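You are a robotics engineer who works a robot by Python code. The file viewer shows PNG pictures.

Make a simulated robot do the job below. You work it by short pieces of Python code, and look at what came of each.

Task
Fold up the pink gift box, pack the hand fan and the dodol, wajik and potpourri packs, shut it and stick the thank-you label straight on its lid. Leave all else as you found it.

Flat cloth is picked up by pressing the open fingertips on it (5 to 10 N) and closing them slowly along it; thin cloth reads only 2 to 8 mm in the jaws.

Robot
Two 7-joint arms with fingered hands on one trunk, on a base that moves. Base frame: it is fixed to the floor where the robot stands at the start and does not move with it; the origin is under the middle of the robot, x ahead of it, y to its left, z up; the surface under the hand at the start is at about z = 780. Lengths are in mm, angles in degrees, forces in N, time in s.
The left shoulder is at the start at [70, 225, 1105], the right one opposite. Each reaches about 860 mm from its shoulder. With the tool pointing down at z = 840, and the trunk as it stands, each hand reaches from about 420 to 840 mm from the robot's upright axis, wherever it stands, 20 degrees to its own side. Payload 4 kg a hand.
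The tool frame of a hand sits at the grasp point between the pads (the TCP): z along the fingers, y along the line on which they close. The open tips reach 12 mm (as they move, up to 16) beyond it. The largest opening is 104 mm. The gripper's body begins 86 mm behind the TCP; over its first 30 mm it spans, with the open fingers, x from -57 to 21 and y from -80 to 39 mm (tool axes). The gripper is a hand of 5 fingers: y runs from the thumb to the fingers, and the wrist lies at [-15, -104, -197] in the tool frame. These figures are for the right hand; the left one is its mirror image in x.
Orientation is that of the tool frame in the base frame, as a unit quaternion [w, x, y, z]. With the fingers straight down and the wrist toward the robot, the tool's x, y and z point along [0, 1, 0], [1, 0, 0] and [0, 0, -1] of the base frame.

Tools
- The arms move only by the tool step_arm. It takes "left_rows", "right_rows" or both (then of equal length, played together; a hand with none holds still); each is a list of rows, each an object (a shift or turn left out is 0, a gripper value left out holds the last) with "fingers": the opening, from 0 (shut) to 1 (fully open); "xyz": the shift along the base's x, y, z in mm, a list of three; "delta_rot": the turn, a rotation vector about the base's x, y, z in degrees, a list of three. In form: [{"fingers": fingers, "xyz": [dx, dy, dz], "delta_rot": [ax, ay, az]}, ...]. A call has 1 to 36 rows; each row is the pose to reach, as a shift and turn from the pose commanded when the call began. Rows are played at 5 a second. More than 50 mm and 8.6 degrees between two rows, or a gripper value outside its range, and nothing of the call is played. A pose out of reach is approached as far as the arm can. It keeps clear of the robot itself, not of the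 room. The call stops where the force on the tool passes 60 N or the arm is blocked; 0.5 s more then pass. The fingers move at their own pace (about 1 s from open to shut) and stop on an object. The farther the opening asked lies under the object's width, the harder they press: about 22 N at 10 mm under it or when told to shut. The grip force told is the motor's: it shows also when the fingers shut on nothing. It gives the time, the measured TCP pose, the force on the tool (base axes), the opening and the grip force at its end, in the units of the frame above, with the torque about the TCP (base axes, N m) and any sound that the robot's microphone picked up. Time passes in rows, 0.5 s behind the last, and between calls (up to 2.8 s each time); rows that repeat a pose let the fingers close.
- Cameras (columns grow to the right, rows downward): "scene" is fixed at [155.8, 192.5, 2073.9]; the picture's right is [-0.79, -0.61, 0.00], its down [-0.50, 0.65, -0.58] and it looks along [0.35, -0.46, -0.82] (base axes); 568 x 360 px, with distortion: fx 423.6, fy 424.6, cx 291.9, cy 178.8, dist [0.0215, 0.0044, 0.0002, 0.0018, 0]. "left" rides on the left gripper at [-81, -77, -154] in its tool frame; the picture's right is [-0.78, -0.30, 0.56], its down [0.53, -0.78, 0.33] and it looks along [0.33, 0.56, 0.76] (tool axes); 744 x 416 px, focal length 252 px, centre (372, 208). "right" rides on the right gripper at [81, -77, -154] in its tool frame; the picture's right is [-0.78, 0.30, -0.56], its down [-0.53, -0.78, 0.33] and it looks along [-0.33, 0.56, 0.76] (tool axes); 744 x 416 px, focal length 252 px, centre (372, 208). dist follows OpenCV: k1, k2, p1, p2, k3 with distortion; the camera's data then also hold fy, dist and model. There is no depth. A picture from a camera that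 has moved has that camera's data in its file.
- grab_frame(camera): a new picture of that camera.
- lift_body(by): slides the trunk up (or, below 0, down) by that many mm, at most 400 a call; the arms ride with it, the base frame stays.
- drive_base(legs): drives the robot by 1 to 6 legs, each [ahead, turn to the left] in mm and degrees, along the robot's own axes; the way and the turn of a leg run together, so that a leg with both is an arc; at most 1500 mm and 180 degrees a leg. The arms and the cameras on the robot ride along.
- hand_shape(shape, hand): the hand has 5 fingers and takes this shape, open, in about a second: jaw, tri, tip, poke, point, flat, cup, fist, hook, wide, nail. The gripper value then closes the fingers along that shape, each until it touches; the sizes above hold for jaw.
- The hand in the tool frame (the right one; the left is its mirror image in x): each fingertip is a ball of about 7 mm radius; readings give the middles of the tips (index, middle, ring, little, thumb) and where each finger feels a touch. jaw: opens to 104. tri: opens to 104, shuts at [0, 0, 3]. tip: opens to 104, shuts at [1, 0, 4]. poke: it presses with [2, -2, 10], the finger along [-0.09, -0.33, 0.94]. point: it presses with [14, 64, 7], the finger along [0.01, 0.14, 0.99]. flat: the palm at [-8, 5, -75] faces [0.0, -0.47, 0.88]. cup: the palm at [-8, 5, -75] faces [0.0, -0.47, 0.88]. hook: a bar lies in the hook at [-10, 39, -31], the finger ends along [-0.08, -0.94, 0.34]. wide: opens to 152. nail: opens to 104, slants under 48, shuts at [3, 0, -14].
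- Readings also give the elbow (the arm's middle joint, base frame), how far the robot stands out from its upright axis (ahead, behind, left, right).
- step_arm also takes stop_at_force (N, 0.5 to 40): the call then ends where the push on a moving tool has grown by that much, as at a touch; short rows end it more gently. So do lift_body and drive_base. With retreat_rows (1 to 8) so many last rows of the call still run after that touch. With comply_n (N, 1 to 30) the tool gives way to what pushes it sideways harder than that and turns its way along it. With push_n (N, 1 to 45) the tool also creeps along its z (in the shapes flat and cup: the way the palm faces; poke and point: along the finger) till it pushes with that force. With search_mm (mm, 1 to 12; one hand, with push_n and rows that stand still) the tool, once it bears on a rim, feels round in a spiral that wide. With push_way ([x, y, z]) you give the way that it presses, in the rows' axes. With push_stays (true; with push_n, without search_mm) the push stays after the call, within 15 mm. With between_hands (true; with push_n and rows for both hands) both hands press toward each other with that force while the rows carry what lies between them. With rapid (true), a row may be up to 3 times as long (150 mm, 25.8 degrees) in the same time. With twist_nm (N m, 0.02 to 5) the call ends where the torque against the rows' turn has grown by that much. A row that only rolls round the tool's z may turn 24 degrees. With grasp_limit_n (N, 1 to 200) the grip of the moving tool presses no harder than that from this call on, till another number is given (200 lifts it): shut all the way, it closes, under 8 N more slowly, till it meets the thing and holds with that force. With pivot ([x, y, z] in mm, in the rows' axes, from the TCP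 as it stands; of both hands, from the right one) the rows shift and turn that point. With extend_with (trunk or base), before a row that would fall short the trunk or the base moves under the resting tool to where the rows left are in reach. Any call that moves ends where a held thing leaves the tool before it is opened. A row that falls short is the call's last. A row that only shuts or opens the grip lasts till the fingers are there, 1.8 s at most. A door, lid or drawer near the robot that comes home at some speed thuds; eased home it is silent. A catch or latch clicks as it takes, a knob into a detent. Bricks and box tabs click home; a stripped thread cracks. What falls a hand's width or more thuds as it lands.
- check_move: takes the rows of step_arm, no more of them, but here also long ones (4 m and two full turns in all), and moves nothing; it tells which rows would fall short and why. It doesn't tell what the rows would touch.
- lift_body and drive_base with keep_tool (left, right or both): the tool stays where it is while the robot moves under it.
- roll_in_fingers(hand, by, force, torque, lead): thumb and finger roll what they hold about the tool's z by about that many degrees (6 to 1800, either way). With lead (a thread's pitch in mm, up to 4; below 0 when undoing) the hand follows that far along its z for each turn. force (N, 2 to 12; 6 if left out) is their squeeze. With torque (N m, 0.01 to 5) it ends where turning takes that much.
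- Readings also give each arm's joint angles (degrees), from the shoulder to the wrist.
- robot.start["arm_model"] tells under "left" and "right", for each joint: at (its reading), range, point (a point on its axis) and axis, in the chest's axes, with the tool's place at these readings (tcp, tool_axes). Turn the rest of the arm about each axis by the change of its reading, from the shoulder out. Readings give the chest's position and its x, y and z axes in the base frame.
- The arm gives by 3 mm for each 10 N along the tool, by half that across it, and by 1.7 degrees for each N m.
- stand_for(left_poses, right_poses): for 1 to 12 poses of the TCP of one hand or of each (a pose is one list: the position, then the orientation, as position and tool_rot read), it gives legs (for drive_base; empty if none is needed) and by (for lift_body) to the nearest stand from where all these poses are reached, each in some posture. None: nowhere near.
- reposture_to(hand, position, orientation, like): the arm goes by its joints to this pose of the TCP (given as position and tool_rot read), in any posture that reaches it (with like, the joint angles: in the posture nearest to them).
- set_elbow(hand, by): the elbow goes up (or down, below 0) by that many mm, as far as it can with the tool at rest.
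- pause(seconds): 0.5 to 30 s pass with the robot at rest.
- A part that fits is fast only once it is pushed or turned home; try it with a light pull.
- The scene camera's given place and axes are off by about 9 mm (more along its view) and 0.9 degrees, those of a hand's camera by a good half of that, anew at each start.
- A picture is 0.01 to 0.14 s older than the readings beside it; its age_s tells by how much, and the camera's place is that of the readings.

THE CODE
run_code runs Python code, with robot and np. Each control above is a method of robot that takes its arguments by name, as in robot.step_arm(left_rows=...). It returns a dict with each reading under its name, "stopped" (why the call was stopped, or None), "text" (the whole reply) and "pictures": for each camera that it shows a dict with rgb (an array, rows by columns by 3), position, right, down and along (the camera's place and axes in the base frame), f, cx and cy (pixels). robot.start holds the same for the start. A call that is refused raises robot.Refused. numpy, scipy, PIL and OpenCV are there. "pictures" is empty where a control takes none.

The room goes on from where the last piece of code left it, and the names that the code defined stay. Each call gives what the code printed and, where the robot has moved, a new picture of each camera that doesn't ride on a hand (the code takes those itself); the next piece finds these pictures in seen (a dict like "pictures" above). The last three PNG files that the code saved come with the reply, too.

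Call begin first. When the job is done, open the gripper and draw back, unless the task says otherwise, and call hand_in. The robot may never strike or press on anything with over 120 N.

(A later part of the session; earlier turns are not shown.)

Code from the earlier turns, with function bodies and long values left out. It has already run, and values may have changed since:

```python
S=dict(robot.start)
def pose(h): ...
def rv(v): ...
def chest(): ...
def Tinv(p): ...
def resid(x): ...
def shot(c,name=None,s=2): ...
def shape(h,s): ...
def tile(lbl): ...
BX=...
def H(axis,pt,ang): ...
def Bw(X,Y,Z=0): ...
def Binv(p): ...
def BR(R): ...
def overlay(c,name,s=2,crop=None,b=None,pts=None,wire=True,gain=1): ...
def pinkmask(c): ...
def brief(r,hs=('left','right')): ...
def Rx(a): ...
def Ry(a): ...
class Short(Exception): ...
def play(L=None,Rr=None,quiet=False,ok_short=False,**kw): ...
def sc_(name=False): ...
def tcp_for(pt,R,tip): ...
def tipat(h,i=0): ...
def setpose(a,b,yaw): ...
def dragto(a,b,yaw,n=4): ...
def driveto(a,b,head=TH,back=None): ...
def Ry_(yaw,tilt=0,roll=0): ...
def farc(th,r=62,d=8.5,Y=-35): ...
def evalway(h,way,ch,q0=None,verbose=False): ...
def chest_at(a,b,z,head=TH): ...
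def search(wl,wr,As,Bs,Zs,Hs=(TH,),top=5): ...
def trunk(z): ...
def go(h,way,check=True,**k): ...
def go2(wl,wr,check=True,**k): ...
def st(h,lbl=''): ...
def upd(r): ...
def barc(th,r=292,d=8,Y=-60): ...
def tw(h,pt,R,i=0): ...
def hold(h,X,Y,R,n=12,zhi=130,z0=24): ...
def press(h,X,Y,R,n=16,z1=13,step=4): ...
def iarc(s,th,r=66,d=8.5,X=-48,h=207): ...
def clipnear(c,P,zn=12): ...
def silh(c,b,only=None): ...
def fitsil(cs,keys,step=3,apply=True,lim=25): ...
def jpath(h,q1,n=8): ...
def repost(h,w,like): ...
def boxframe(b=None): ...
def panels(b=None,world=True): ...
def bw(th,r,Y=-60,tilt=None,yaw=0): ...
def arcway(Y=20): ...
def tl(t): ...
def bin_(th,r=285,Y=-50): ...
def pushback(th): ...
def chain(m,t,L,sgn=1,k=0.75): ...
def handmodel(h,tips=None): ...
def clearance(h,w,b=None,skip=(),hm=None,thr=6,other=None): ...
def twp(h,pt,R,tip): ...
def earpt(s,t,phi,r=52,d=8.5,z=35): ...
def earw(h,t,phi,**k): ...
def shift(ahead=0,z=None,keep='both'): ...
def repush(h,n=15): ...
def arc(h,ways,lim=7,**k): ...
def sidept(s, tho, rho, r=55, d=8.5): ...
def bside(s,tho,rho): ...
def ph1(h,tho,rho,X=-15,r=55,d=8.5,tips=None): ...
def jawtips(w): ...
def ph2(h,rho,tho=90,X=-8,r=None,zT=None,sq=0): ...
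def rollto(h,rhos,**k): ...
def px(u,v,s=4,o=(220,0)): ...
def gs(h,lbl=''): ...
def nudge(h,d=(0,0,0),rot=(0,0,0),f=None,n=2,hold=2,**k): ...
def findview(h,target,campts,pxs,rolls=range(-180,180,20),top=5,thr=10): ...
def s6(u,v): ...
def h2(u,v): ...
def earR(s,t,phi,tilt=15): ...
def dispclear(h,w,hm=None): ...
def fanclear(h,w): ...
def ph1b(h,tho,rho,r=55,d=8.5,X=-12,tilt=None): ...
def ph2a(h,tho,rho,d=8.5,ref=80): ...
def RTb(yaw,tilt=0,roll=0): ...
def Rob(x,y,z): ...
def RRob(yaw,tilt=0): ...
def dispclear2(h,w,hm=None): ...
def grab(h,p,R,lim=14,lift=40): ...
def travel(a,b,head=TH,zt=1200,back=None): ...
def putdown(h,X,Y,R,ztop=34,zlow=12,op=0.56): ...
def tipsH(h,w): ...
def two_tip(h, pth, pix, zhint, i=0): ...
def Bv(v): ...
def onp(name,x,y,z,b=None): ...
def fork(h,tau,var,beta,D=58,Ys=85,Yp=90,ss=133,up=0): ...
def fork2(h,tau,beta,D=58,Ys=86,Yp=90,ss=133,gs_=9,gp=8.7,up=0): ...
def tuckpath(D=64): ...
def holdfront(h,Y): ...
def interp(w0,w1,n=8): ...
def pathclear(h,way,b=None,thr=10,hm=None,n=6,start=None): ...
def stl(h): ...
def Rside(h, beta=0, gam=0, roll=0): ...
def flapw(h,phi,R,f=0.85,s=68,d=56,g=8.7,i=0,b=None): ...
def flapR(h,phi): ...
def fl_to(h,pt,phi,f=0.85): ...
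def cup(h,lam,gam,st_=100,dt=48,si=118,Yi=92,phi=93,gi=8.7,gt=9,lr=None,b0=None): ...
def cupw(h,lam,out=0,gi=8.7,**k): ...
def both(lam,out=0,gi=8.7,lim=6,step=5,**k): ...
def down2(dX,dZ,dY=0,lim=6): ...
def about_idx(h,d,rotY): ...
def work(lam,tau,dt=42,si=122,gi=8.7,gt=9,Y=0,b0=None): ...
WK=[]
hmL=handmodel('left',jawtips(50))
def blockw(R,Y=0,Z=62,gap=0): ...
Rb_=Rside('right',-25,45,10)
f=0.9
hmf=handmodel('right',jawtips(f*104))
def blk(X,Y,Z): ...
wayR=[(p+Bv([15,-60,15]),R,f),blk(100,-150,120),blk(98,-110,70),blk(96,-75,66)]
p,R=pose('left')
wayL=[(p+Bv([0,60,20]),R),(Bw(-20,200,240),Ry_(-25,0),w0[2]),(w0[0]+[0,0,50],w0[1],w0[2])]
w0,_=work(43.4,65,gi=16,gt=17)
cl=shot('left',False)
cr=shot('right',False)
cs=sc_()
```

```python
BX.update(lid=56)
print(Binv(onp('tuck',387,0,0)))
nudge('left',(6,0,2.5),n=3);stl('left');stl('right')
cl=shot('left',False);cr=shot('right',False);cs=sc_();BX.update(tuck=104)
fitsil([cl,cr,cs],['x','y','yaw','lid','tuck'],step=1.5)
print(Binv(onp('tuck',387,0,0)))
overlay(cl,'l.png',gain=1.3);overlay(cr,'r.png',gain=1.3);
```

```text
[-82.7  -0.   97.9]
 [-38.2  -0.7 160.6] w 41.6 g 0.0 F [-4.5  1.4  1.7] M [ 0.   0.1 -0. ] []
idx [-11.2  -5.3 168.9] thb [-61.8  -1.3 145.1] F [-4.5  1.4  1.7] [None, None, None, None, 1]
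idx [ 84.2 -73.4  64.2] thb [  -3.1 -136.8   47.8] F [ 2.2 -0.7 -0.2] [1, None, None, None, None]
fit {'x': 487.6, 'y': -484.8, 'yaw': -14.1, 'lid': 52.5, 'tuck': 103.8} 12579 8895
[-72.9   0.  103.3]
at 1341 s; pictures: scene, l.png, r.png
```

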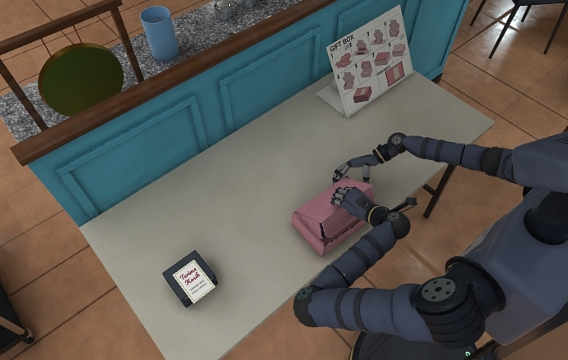

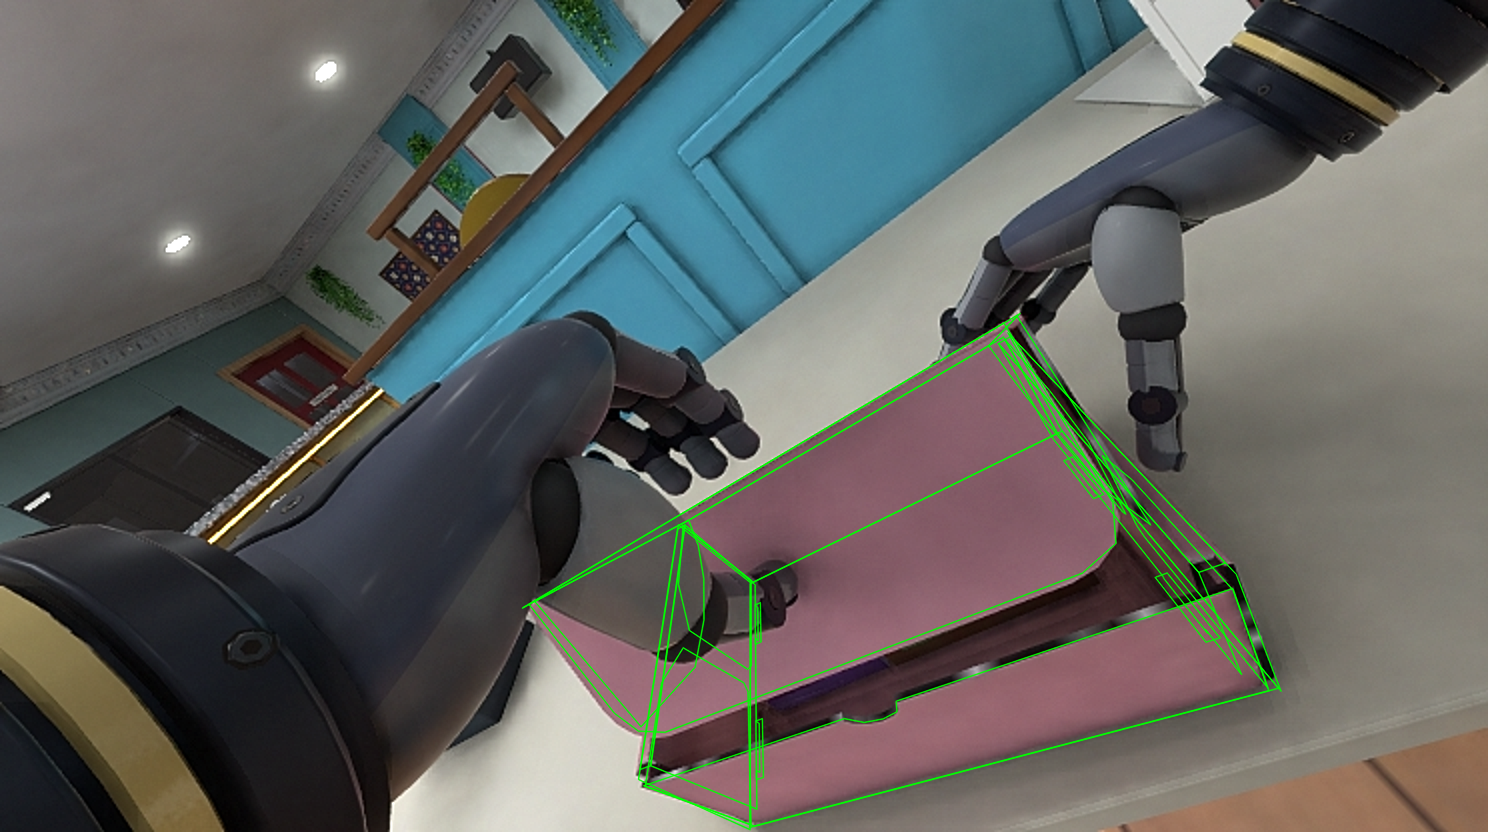

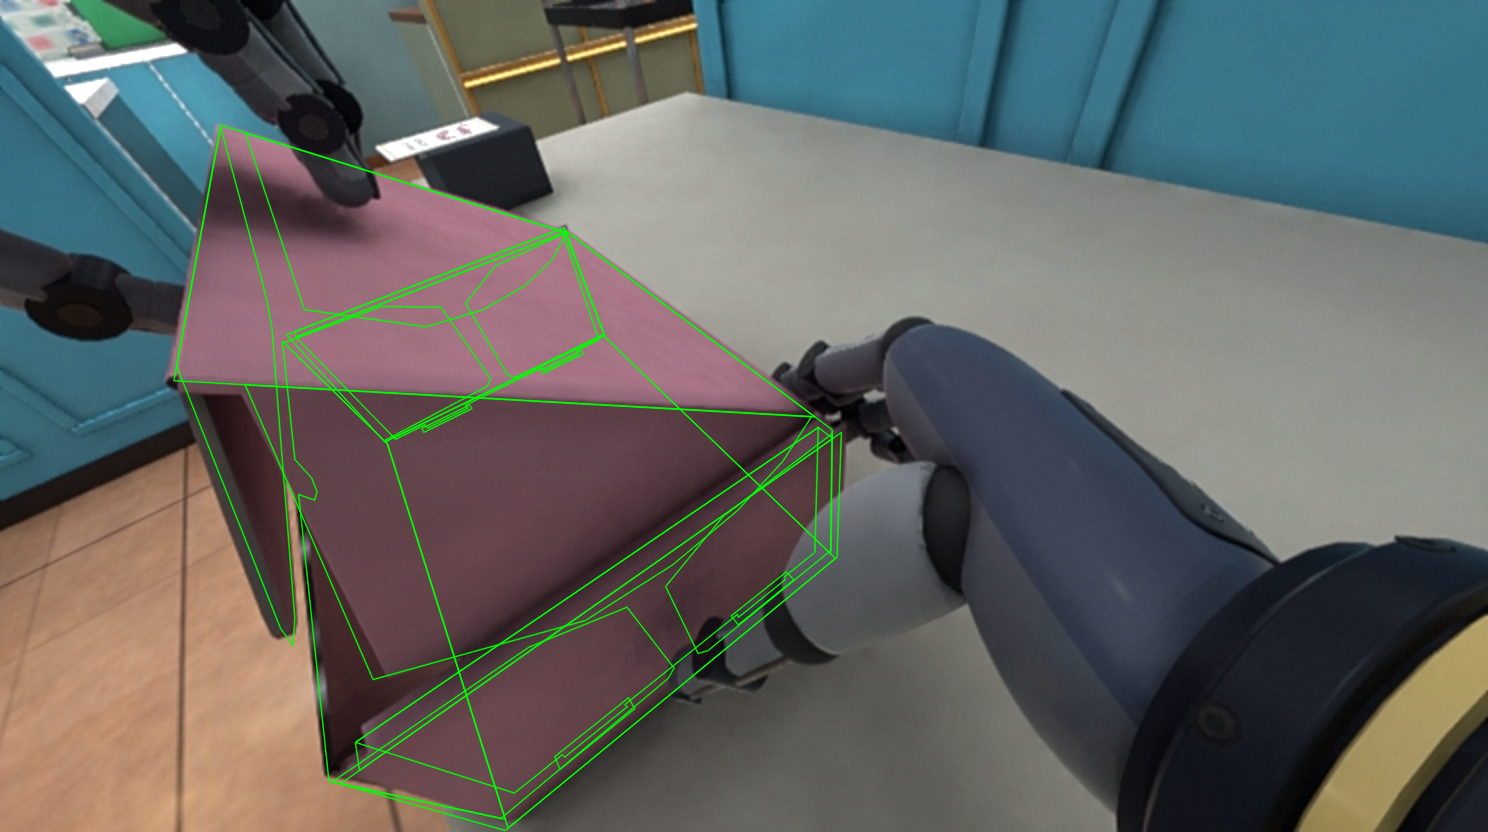

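```python
def swing(h,deg,extra=(0,0,0),lim=6):
    p,R=pose(h);c=onp('lid',160,0,0);Q=rv(Bv([0,-deg,0]))
    r=go(h,[(c+Q@(p-c)+Bv(extra),Q@R)],step=3,ang=2,stop_at_force=lim,quiet=True,hold=1);print(r['stopped']);stl(h);return r
swing('left',5,(1.5,0,0))
cr=shot('right',False);overlay(cr,'r0.png',gain=1.5,wire=False,s=4,crop=(40,120,300,416))
swing('left',6,(0.5,0,0))
cl=shot('left',False);cr=shot('right',False);cs=sc_();BX.update(lid=63)
fitsil([cl,cr,cs],['x','y','yaw','lid','tuck'],step=1.5)
print(Binv(onp('tuck',387,0,0)))
overlay(cl,'l.png',gain=1.3,wire=False);overlay(cr,'r.png',gain=1.3,wire=False);
```

```text
None
idx [-18.2  -3.9 161.2] thb [-68.2  -1.7 132.5] F [-3.1  0.6  2.1] [None, None, None, None, 1]
None
idx [-24.6  -5.3 150.4] thb [-69.6  -1.4 117.4] F [-2.6  0.5  1.7] [None, None, None, None, 1]
fit {'x': 487.2, 'y': -482.5, 'yaw': -16.2, 'lid': 61.5, 'tuck': 106.8} 11674 8053
[-70.   -0.   78.7]
at 1344 s; pictures: scene, r0.png, l.png, r.png
```

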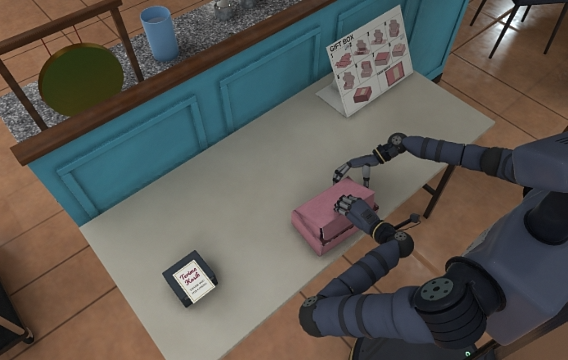

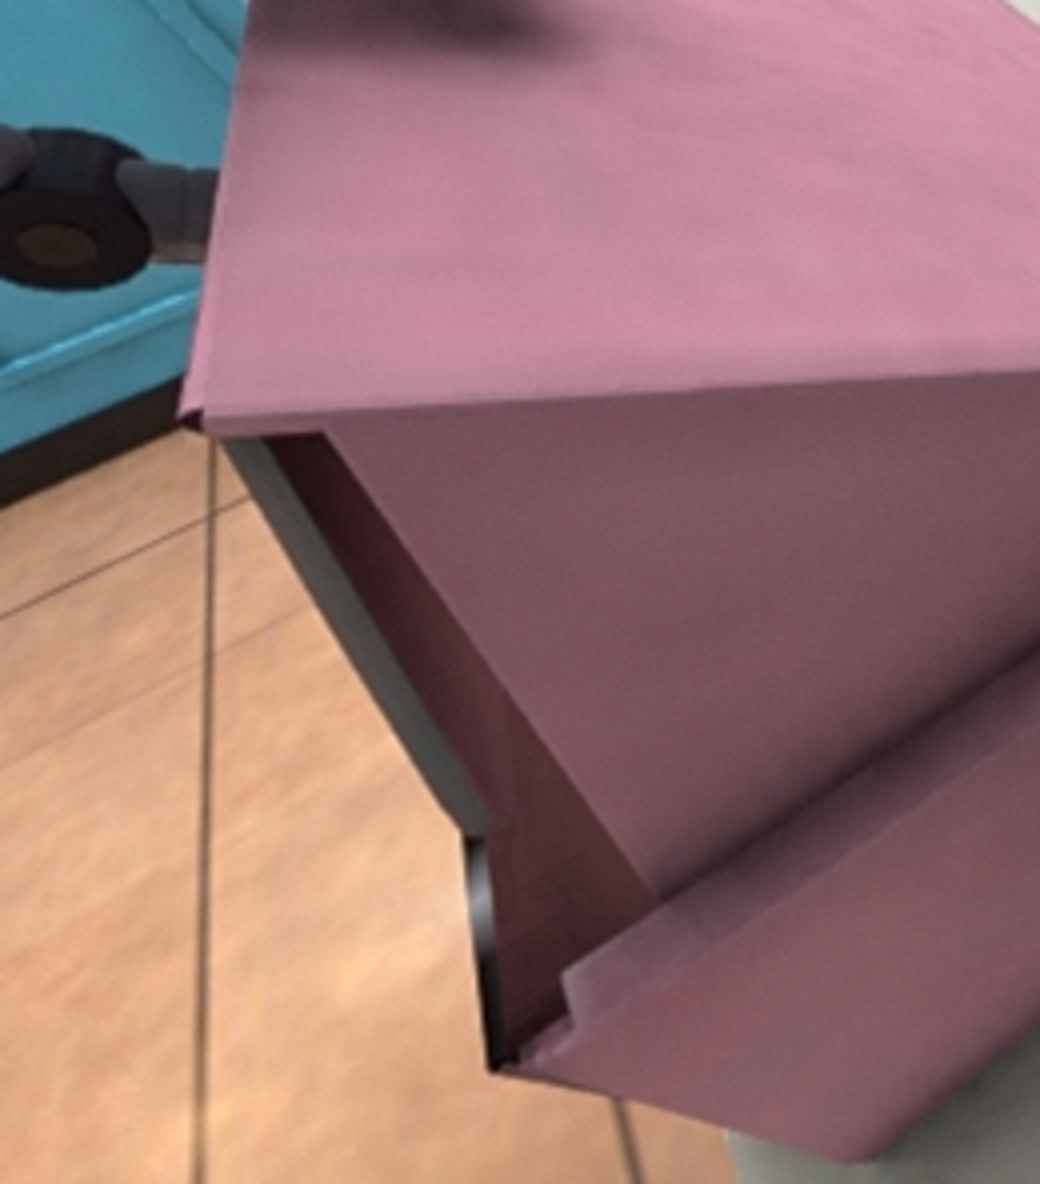

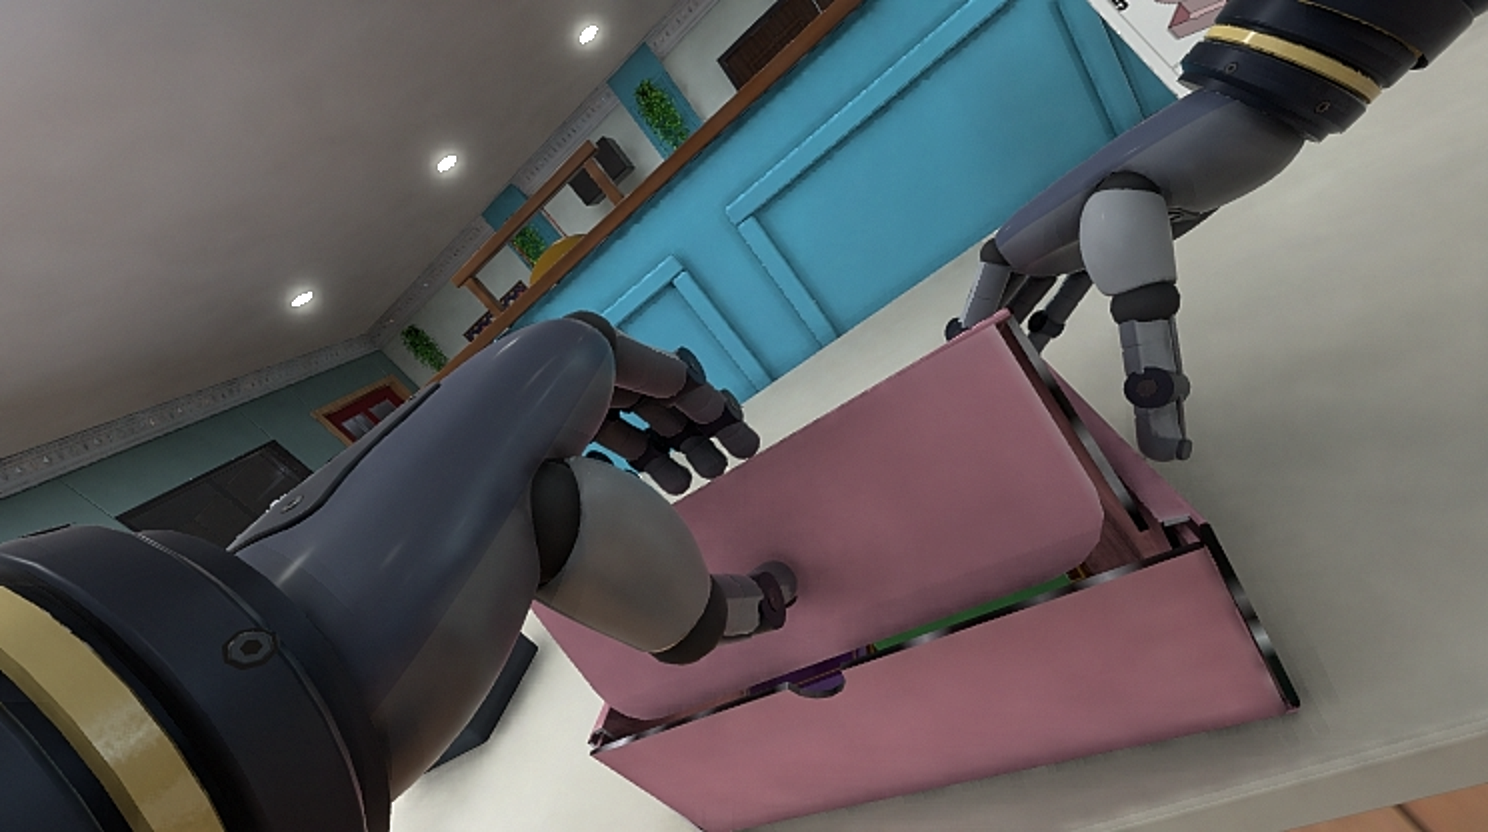

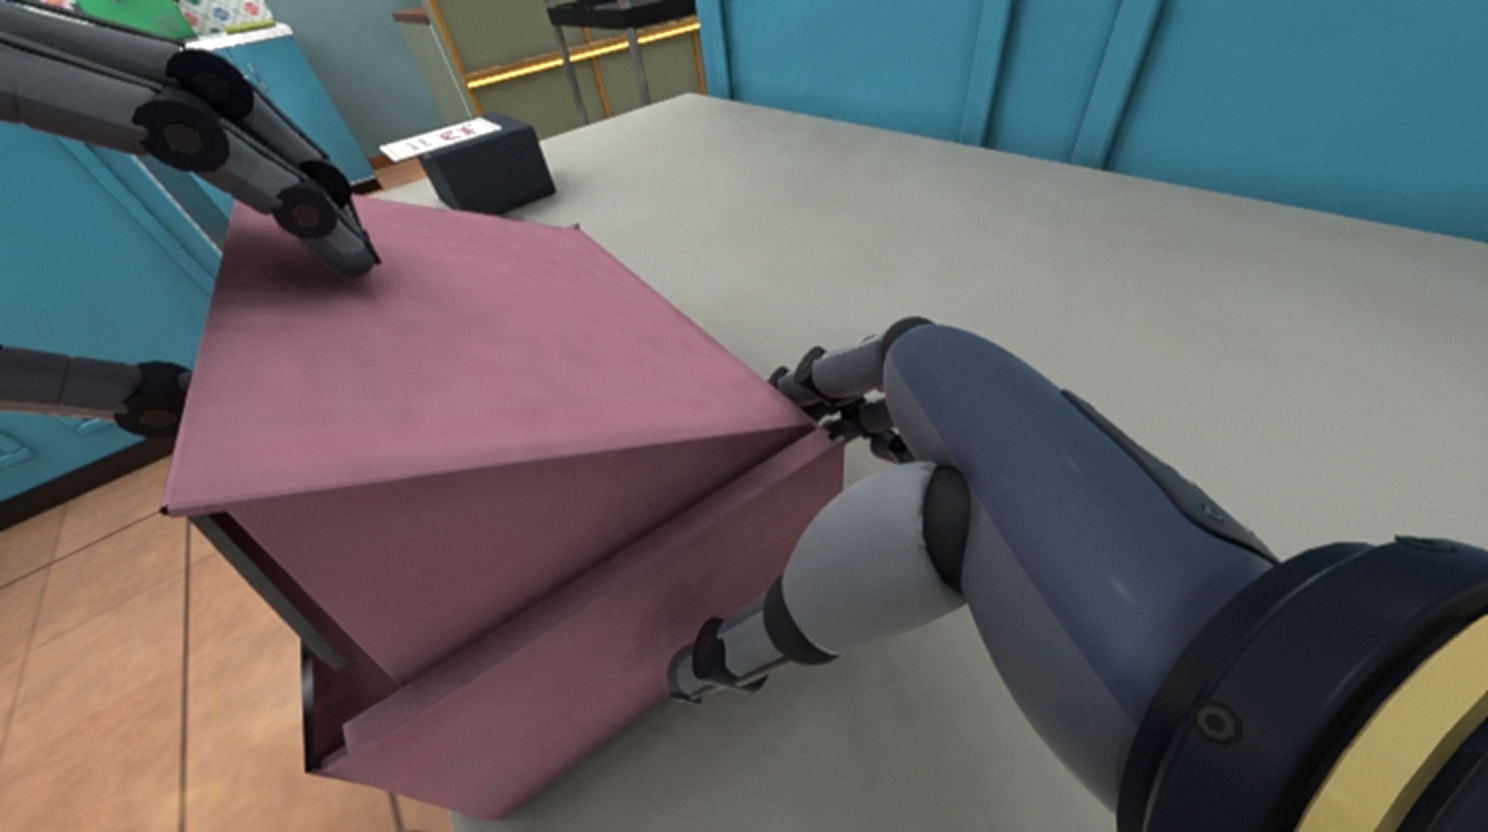

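```python
swing('left',7,(-2,0,0))
wl=about_idx('left',[-6,0,-9],22)
print(Binv(wl[0]+wl[1]@np.array(S['left_fingertips'][4])))
cl=shot('left',False);cr=shot('right',False);cs=sc_();BX.update(lid=68)
fitsil([cl,cr,cs],['x','y','yaw','lid','tuck'],step=1.5)
print(Binv(onp('tuck',387,0,0)))
overlay(cl,'l.png',gain=1.3,wire=False);overlay(cr,'r.png',gain=1.3,wire=False);
```

```text
None
idx [-32.1 -10.1 137.1] thb [-74.   -8.9  98.3] F [-0.9  0.2  2.1] [None, 1, None, None, 1]
[-91.5  -8.9 107.8]
fit {'x': 491.0, 'y': -486.3, 'yaw': -18.8, 'lid': 67.2, 'tuck': 110.8} 12618 8704
[-63.3   0.   63.6]
at 1346 s; pictures: scene, l.png, r.png
```

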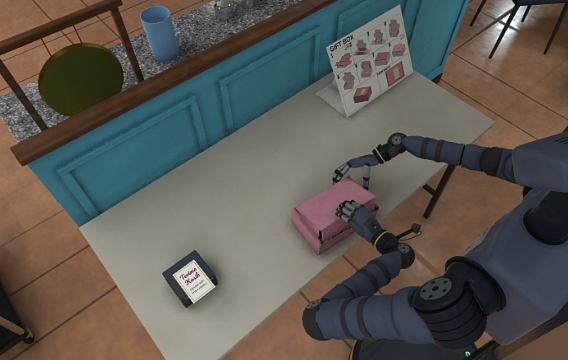

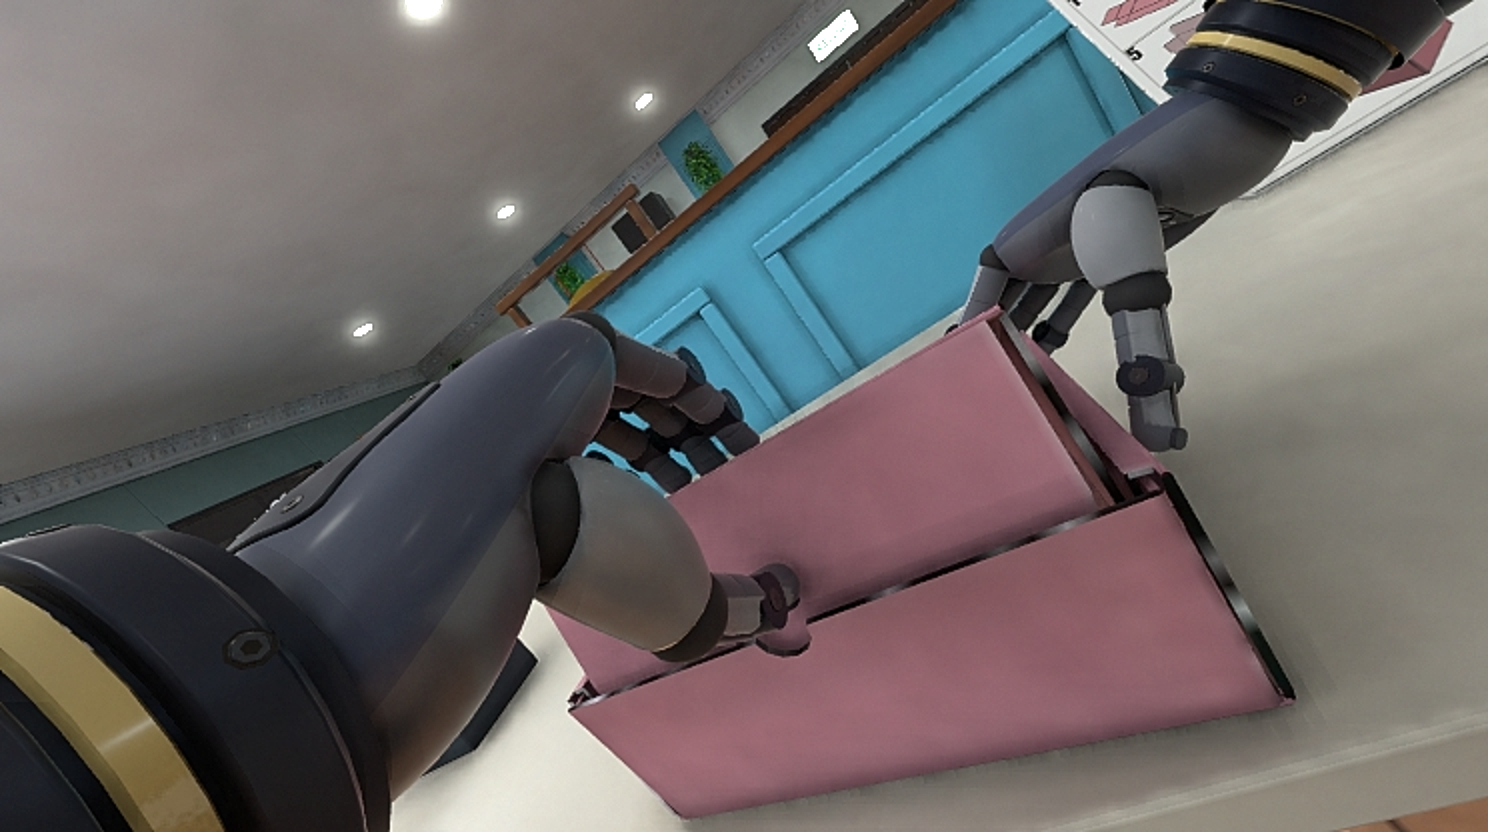

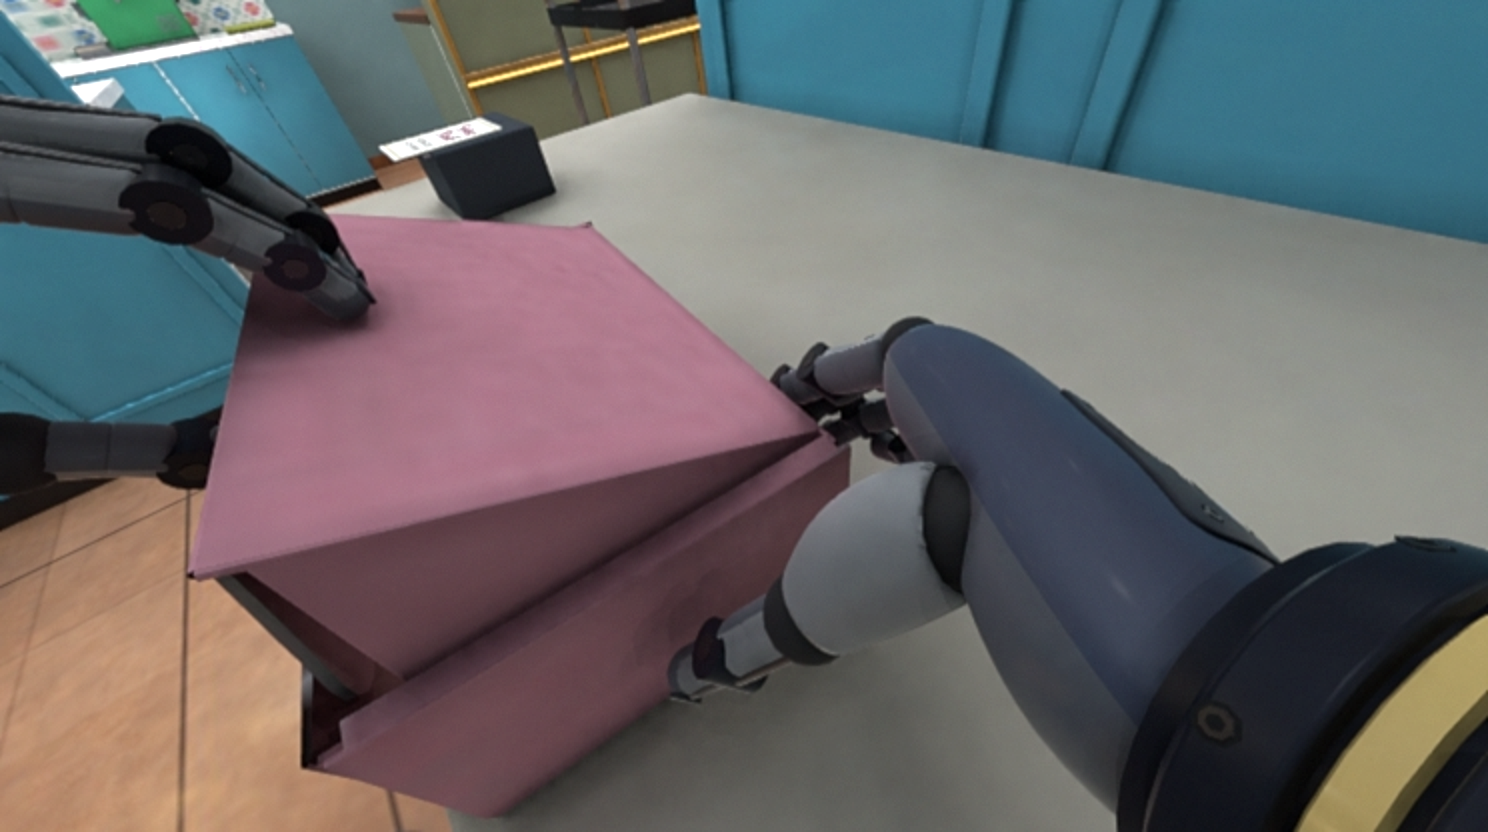

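```python
stl('left')
r=go('left',[about_idx('left',[-4,0,-8],24)],step=4,ang=4,stop_at_force=6,quiet=True);stl('left')
t=Binv(tipat('left'))
r=go('left',[about_idx('left',[-42-t[0],0,112-t[2]],14)],step=4,ang=4,stop_at_force=6,quiet=True,hold=1);stl('left')
t=Binv(tipat('left'))
r=go('left',[about_idx('left',[-44-t[0],0,98-t[2]],0)],step=3,stop_at_force=5,quiet=True,hold=2);stl('left');print(r['stopped'])
cl=shot('left',False);cr=shot('right',False);cs=sc_();BX.update(lid=87,tuck=92)
fitsil([cl,cr,cs],['x','y','yaw','lid'],step=1.5)
overlay(cl,'l.png',gain=1.3,wire=False);overlay(cr,'r.png',gain=1.3,wire=False);
```

```text
idx [-36.5  -9.1 137.1] thb [-78.4  -9.8  98.3] F [-0.9  0.1  2.1] [None, 1, None, None, 1]
idx [-39.2  -9.4 130.3] thb [-93.5  -9.9 111.2] F [1.2 1.4 3. ] [None, 1, None, None, None]
idx [-43.5  -7.6 112.2] thb [-100.5   -7.4  106.9] F [0.8 0.9 2.3] [1, 1, None, None, None]
idx [-43.6  -6.8  97.5] thb [-100.6   -6.6   92.1] F [-0.7 -0.4  1.7] [1, None, None, None, None]
None
fit {'x': 488.9, 'y': -486.2, 'yaw': -18.9, 'lid': 86.0} 10343 9230
at 1351 s; pictures: scene, l.png, r.png
```

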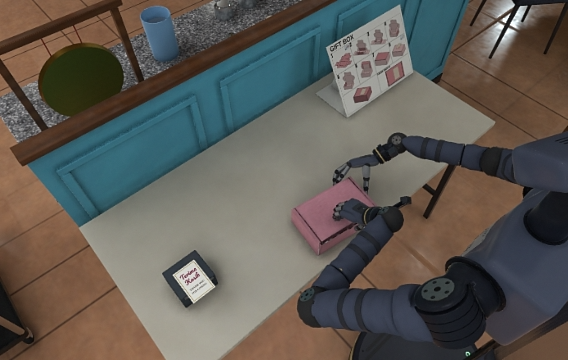

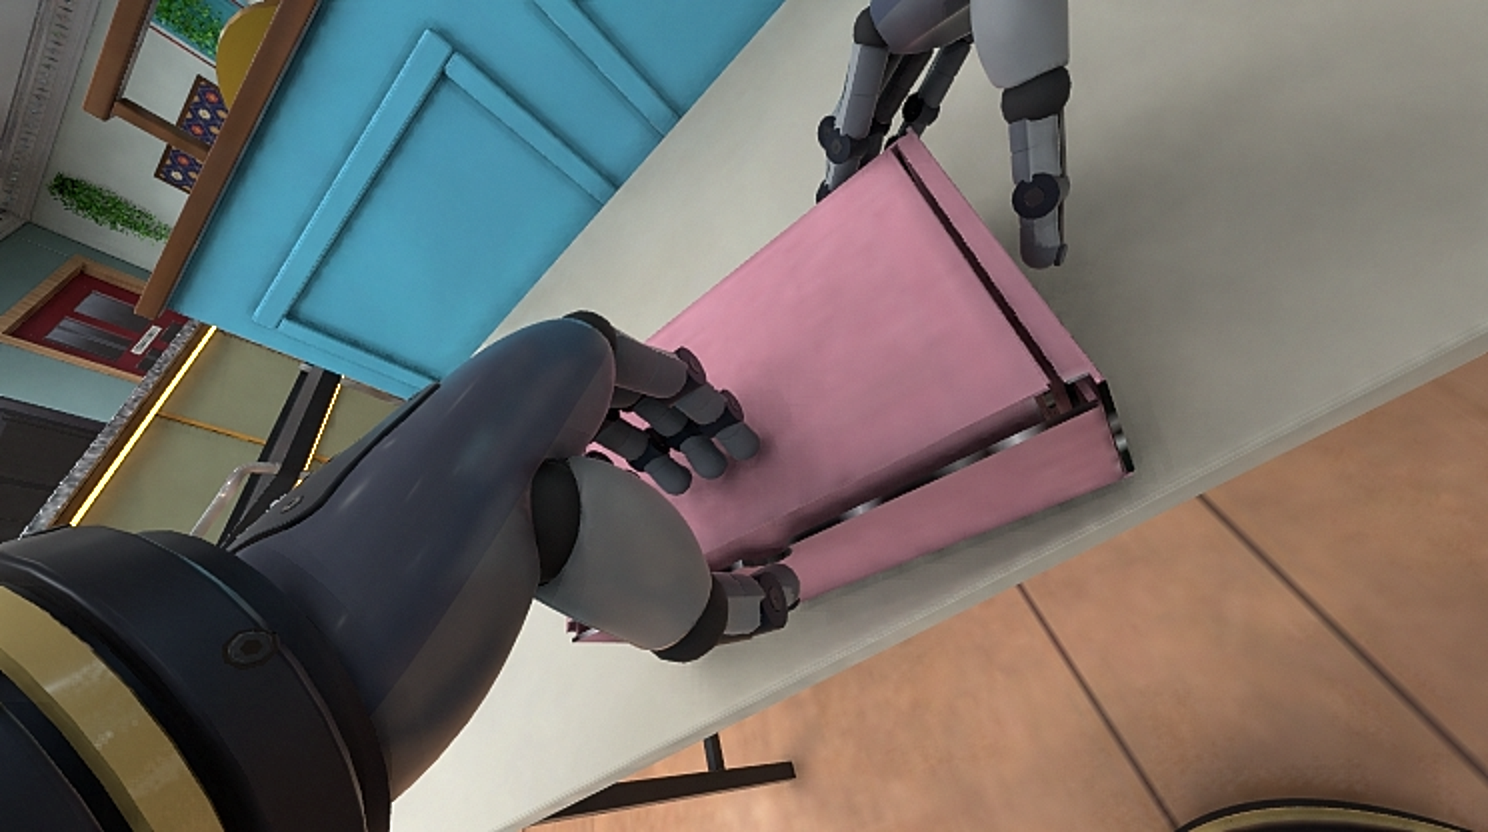

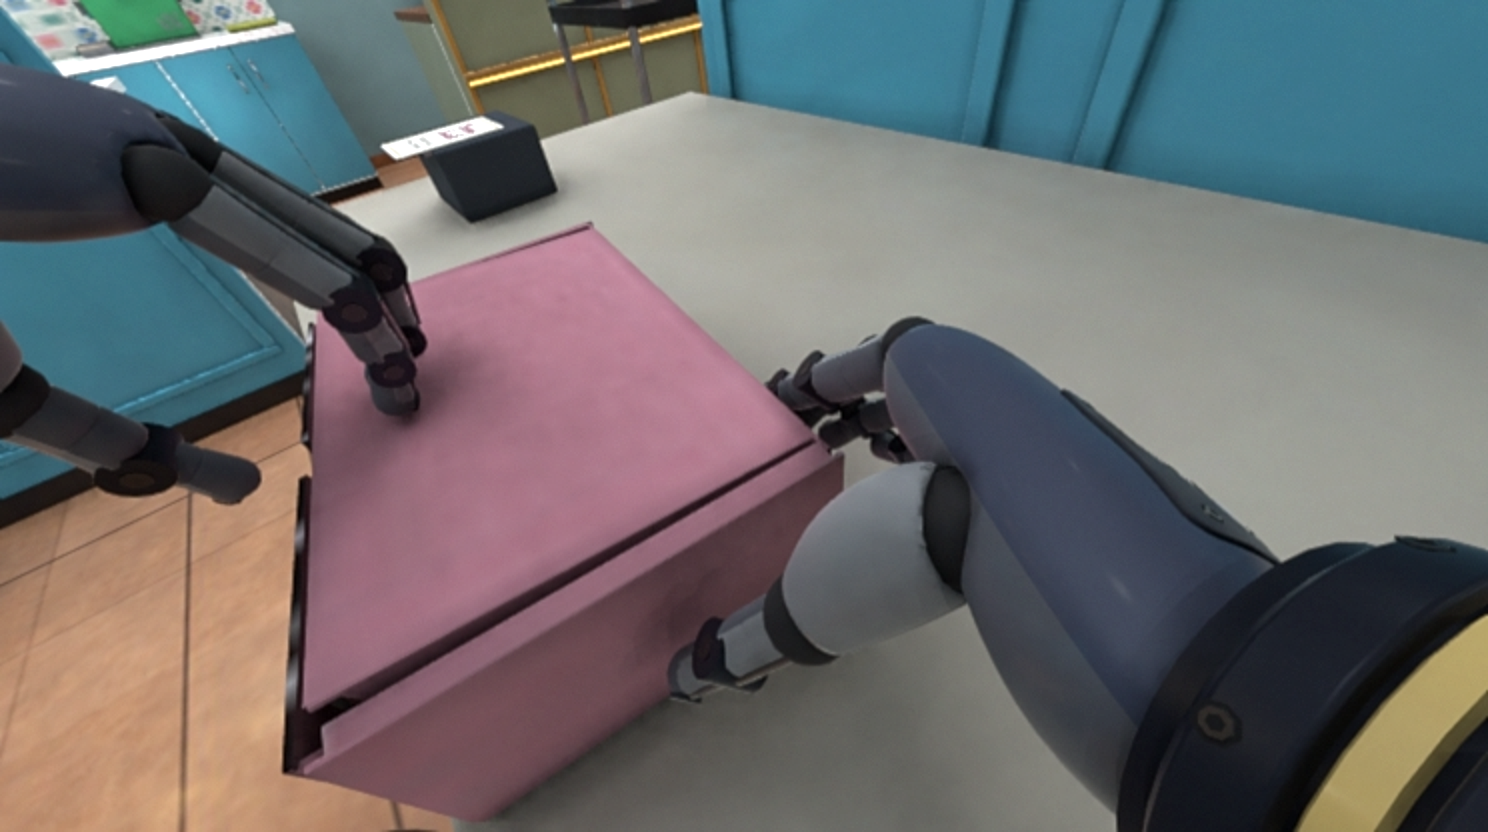

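```python
for i in range(7):
    r=nudge('left',(0,0,-2),n=1,hold=3)
    print(Binv(tipat('left')))
    if S['left_wrist_force'][2]>7: break
cr=shot('right',False);overlay(cr,'r.png',gain=1.3,wire=False);
```

```text
[-70.8  -4.5  96.5] w 42.0 g 0.0 F [ 0.2 -0.2  1.2] M [-0.  -0.1  0. ] []
[-42.4  -6.8  95.1]
 [-70.2  -5.2  96.3] w 41.2 g 0.0 F [-0.4 -1.   1.1] M [-0.  -0.1 -0. ] []
[-42.   -7.9  93.9]
 [-71.   -3.7  92. ] w 43.0 g 0.1 F [-0.1 -0.9  0.5] M [0.  0.  0.1] []
[-41.3  -6.6  91.6]
 [-70.4  -4.7  91.3] w 41.9 g 0.1 F [0.4 0.9 2.1] M [ 0.  -0.1  0. ] []
[-41.4  -6.7  90.5]
 [-70.3  -4.8  91.9] w 41.9 g 0.1 F [0.2 0.8 5.1] M [-0.  -0.1  0. ] []
[-41.3  -6.7  91.3]
 [-68.8  -4.7  90.6] w 42.3 g 0.1 F [-0.9  0.8  8.8] M [-0.1 -0.2 -0. ] []
[-41.1  -8.5  89.4]
at 1357 s; pictures: scene, r.png
```

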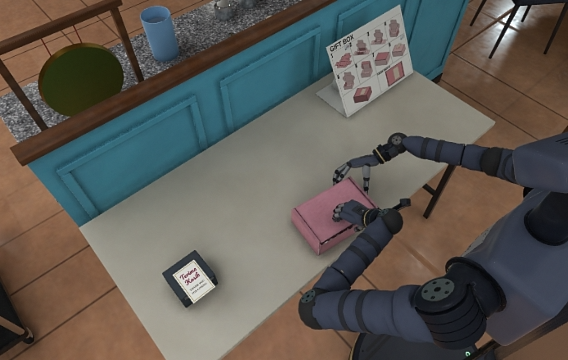

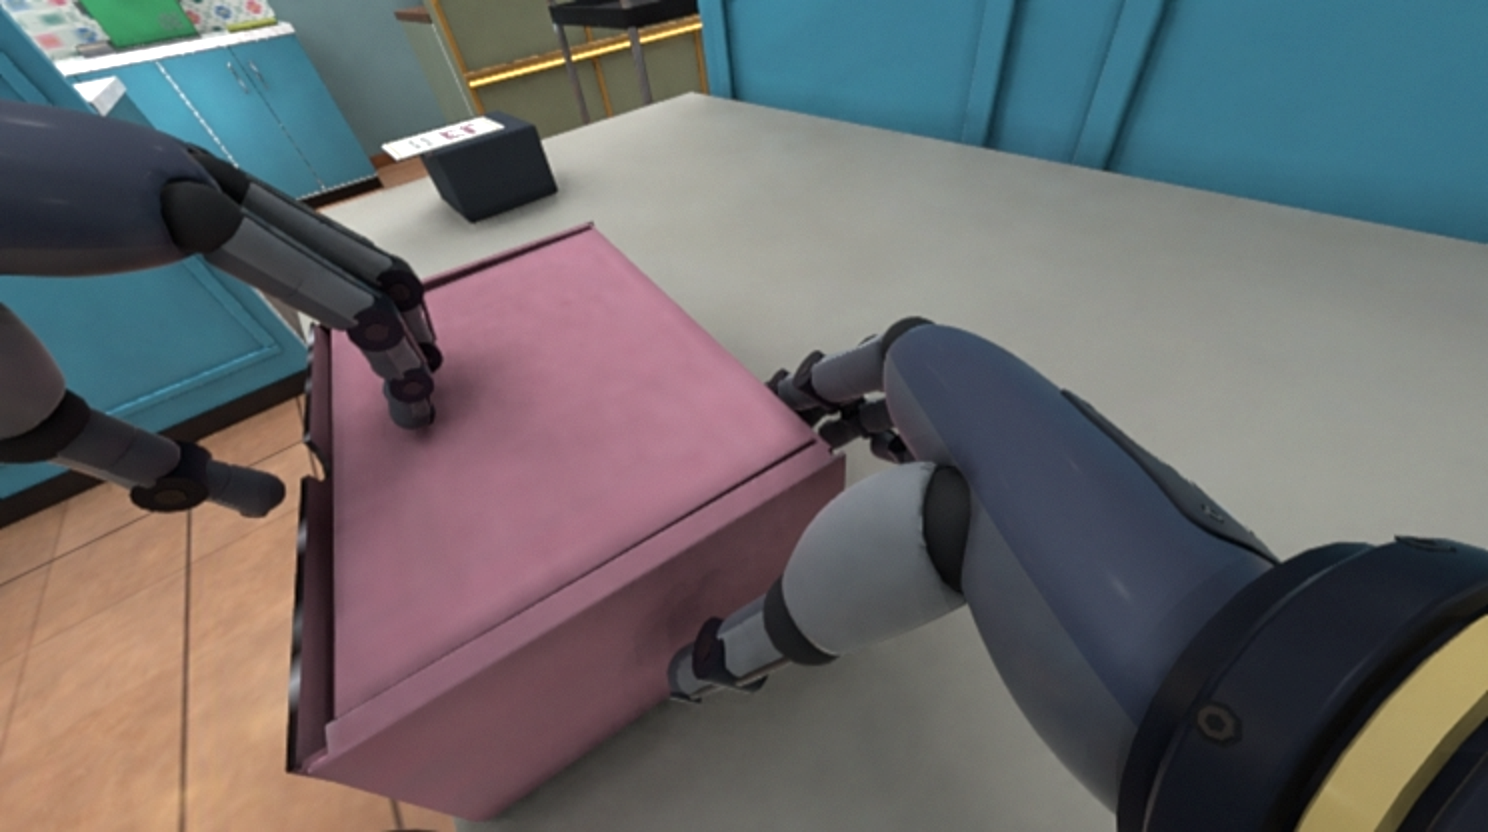

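```python
upd(robot.pause(seconds=5))
p,R=pose('left')
go('left',[(p+[0,0,15],R)],step=3,quiet=True);stl('left')
go('left',[(p+[0,0,50],R)],step=15,quiet=True)
upd(robot.pause(seconds=3))
cr=shot('right',False);overlay(cr,'r.png',gain=1.3,wire=False);
cl=shot('left',False);overlay(cl,'l.png',gain=1.3,wire=False);stl('right')
```

```text
idx [-41.5  -8.3 102. ] thb [-98.3  -7.3  96.1] F [0.2 0.3 0. ] []
idx [ 86.4 -66.1  64. ] thb [   6.4 -137.3   47.2] F [0.1 0.1 0.4] []
at 1367 s; pictures: scene, r.png, l.png
```

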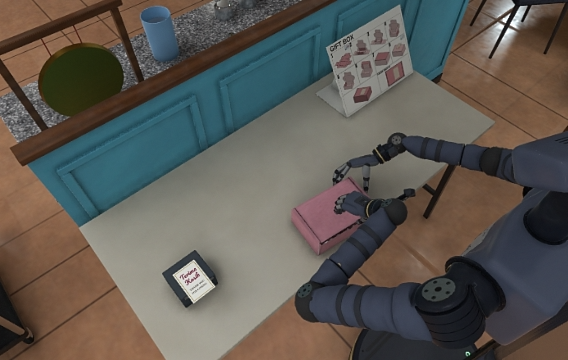

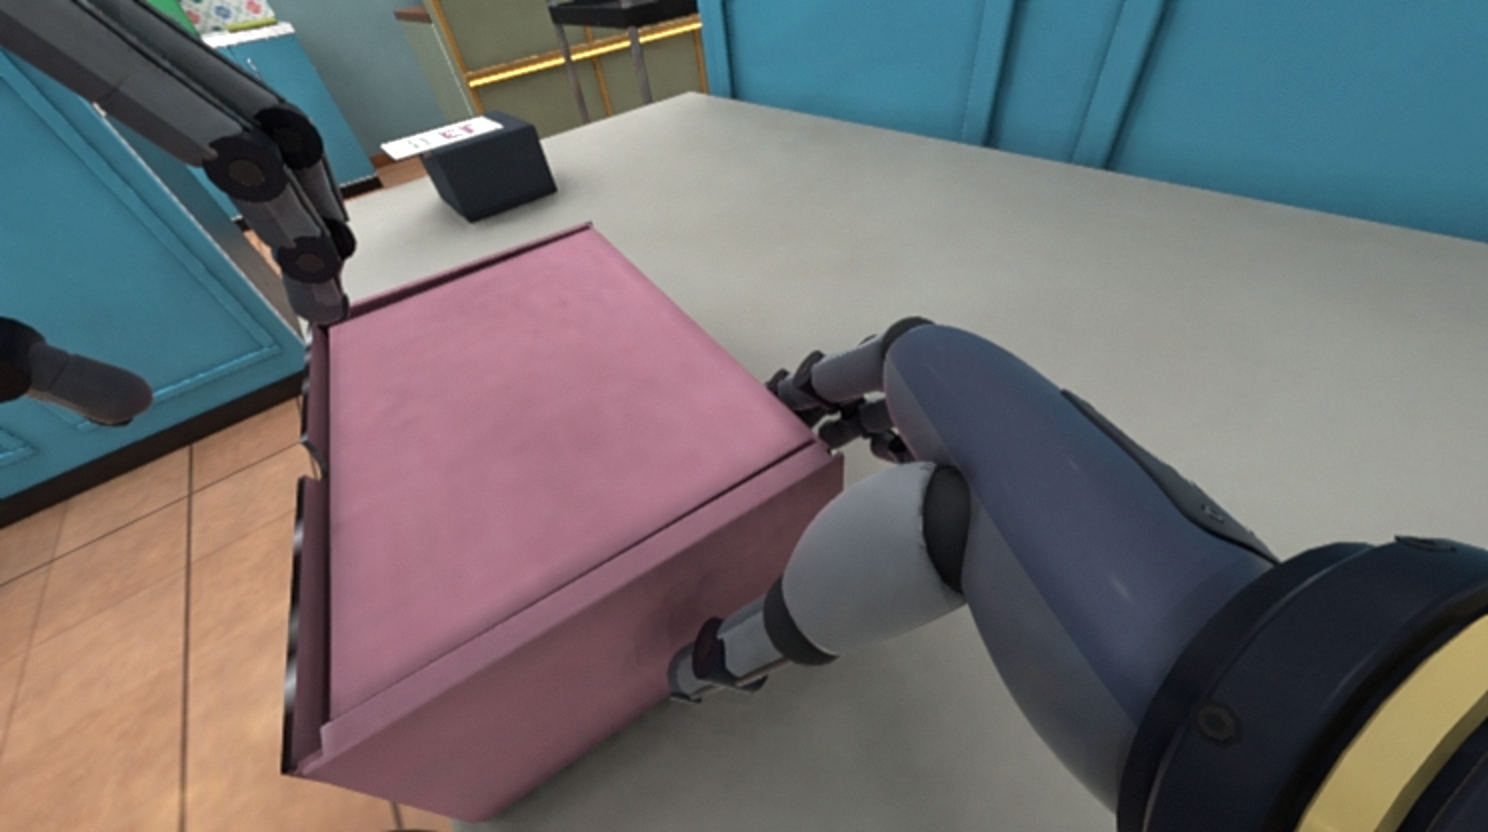

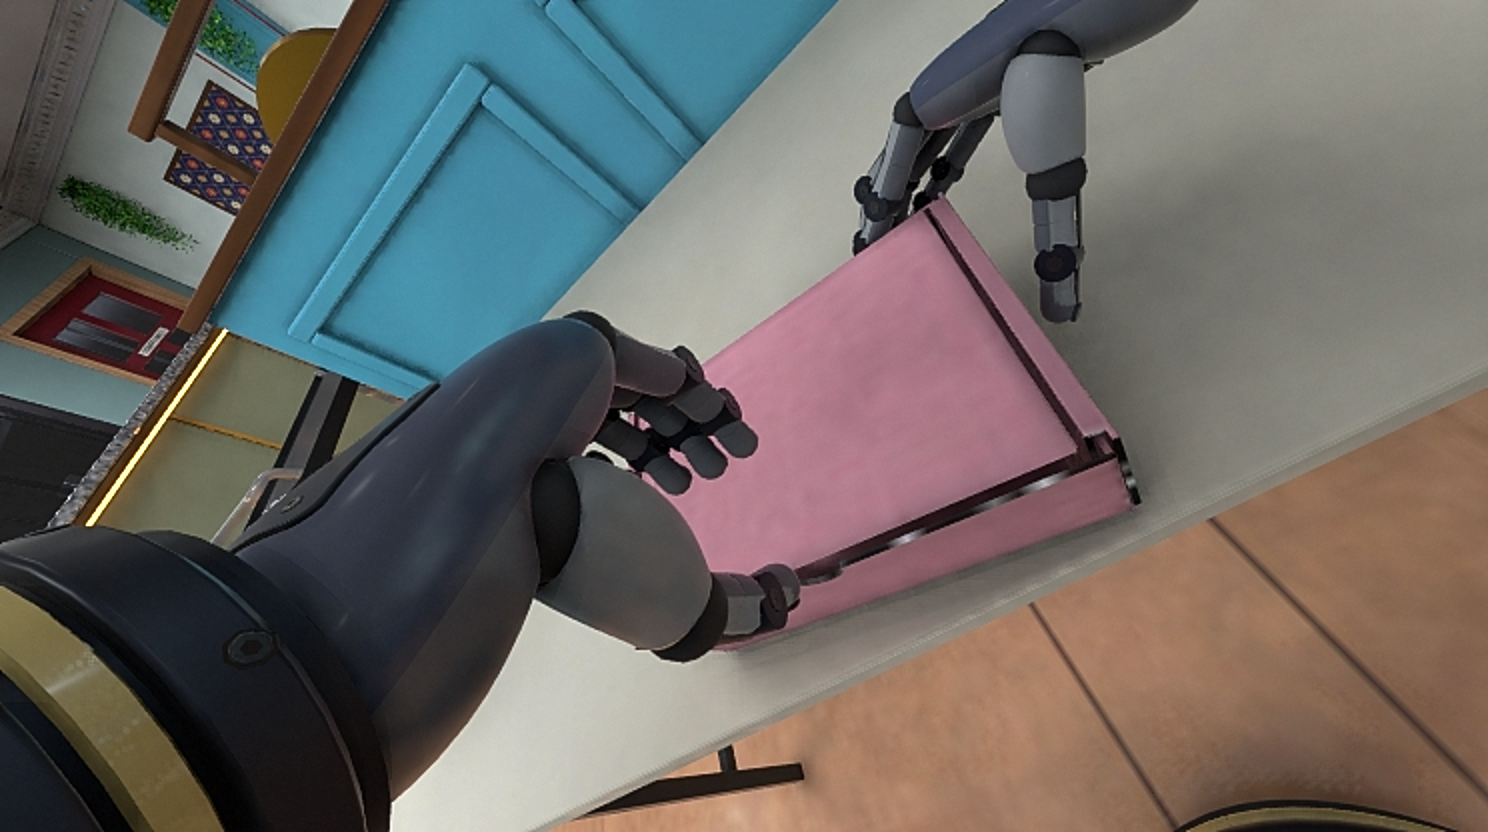

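```python
p,R=pose('right')
go('right',[(p+Bv([10,-4,0]),R),(p+Bv([14,-40,15]),R),(p+Bv([10,-80,70]),R)],step=12,stop_at_force=4,quiet=True)
go('right',[(Bw(-20,-230,190),Ry_(30),0)],quiet=True)
go('left',[(Bw(-30,150,190),Ry_(-15),0)],hold=1,quiet=True)
cl=shot('left',False);cr=shot('right',False);cs=sc_();BX.update(lid=91,tuck=88,fL=89,fR=89)
fitsil([cl,cr,cs],['x','y','yaw','B','F'],step=1.5)
overlay(cl,'l.png',gain=1.3);overlay(cr,'r.png',gain=1.3);print(Tinv(Bw(-77,-121)),Tinv(Bw(-77,121)))
```

```text
fit {'x': 489.1, 'y': -486.2, 'yaw': -18.9, 'B': 90.0, 'F': 86.7} 11171 11030
[  13.6 -491.5  780. ] [  46.1 -251.7  780. ]
at 1376 s; pictures: scene, l.png, r.png
```

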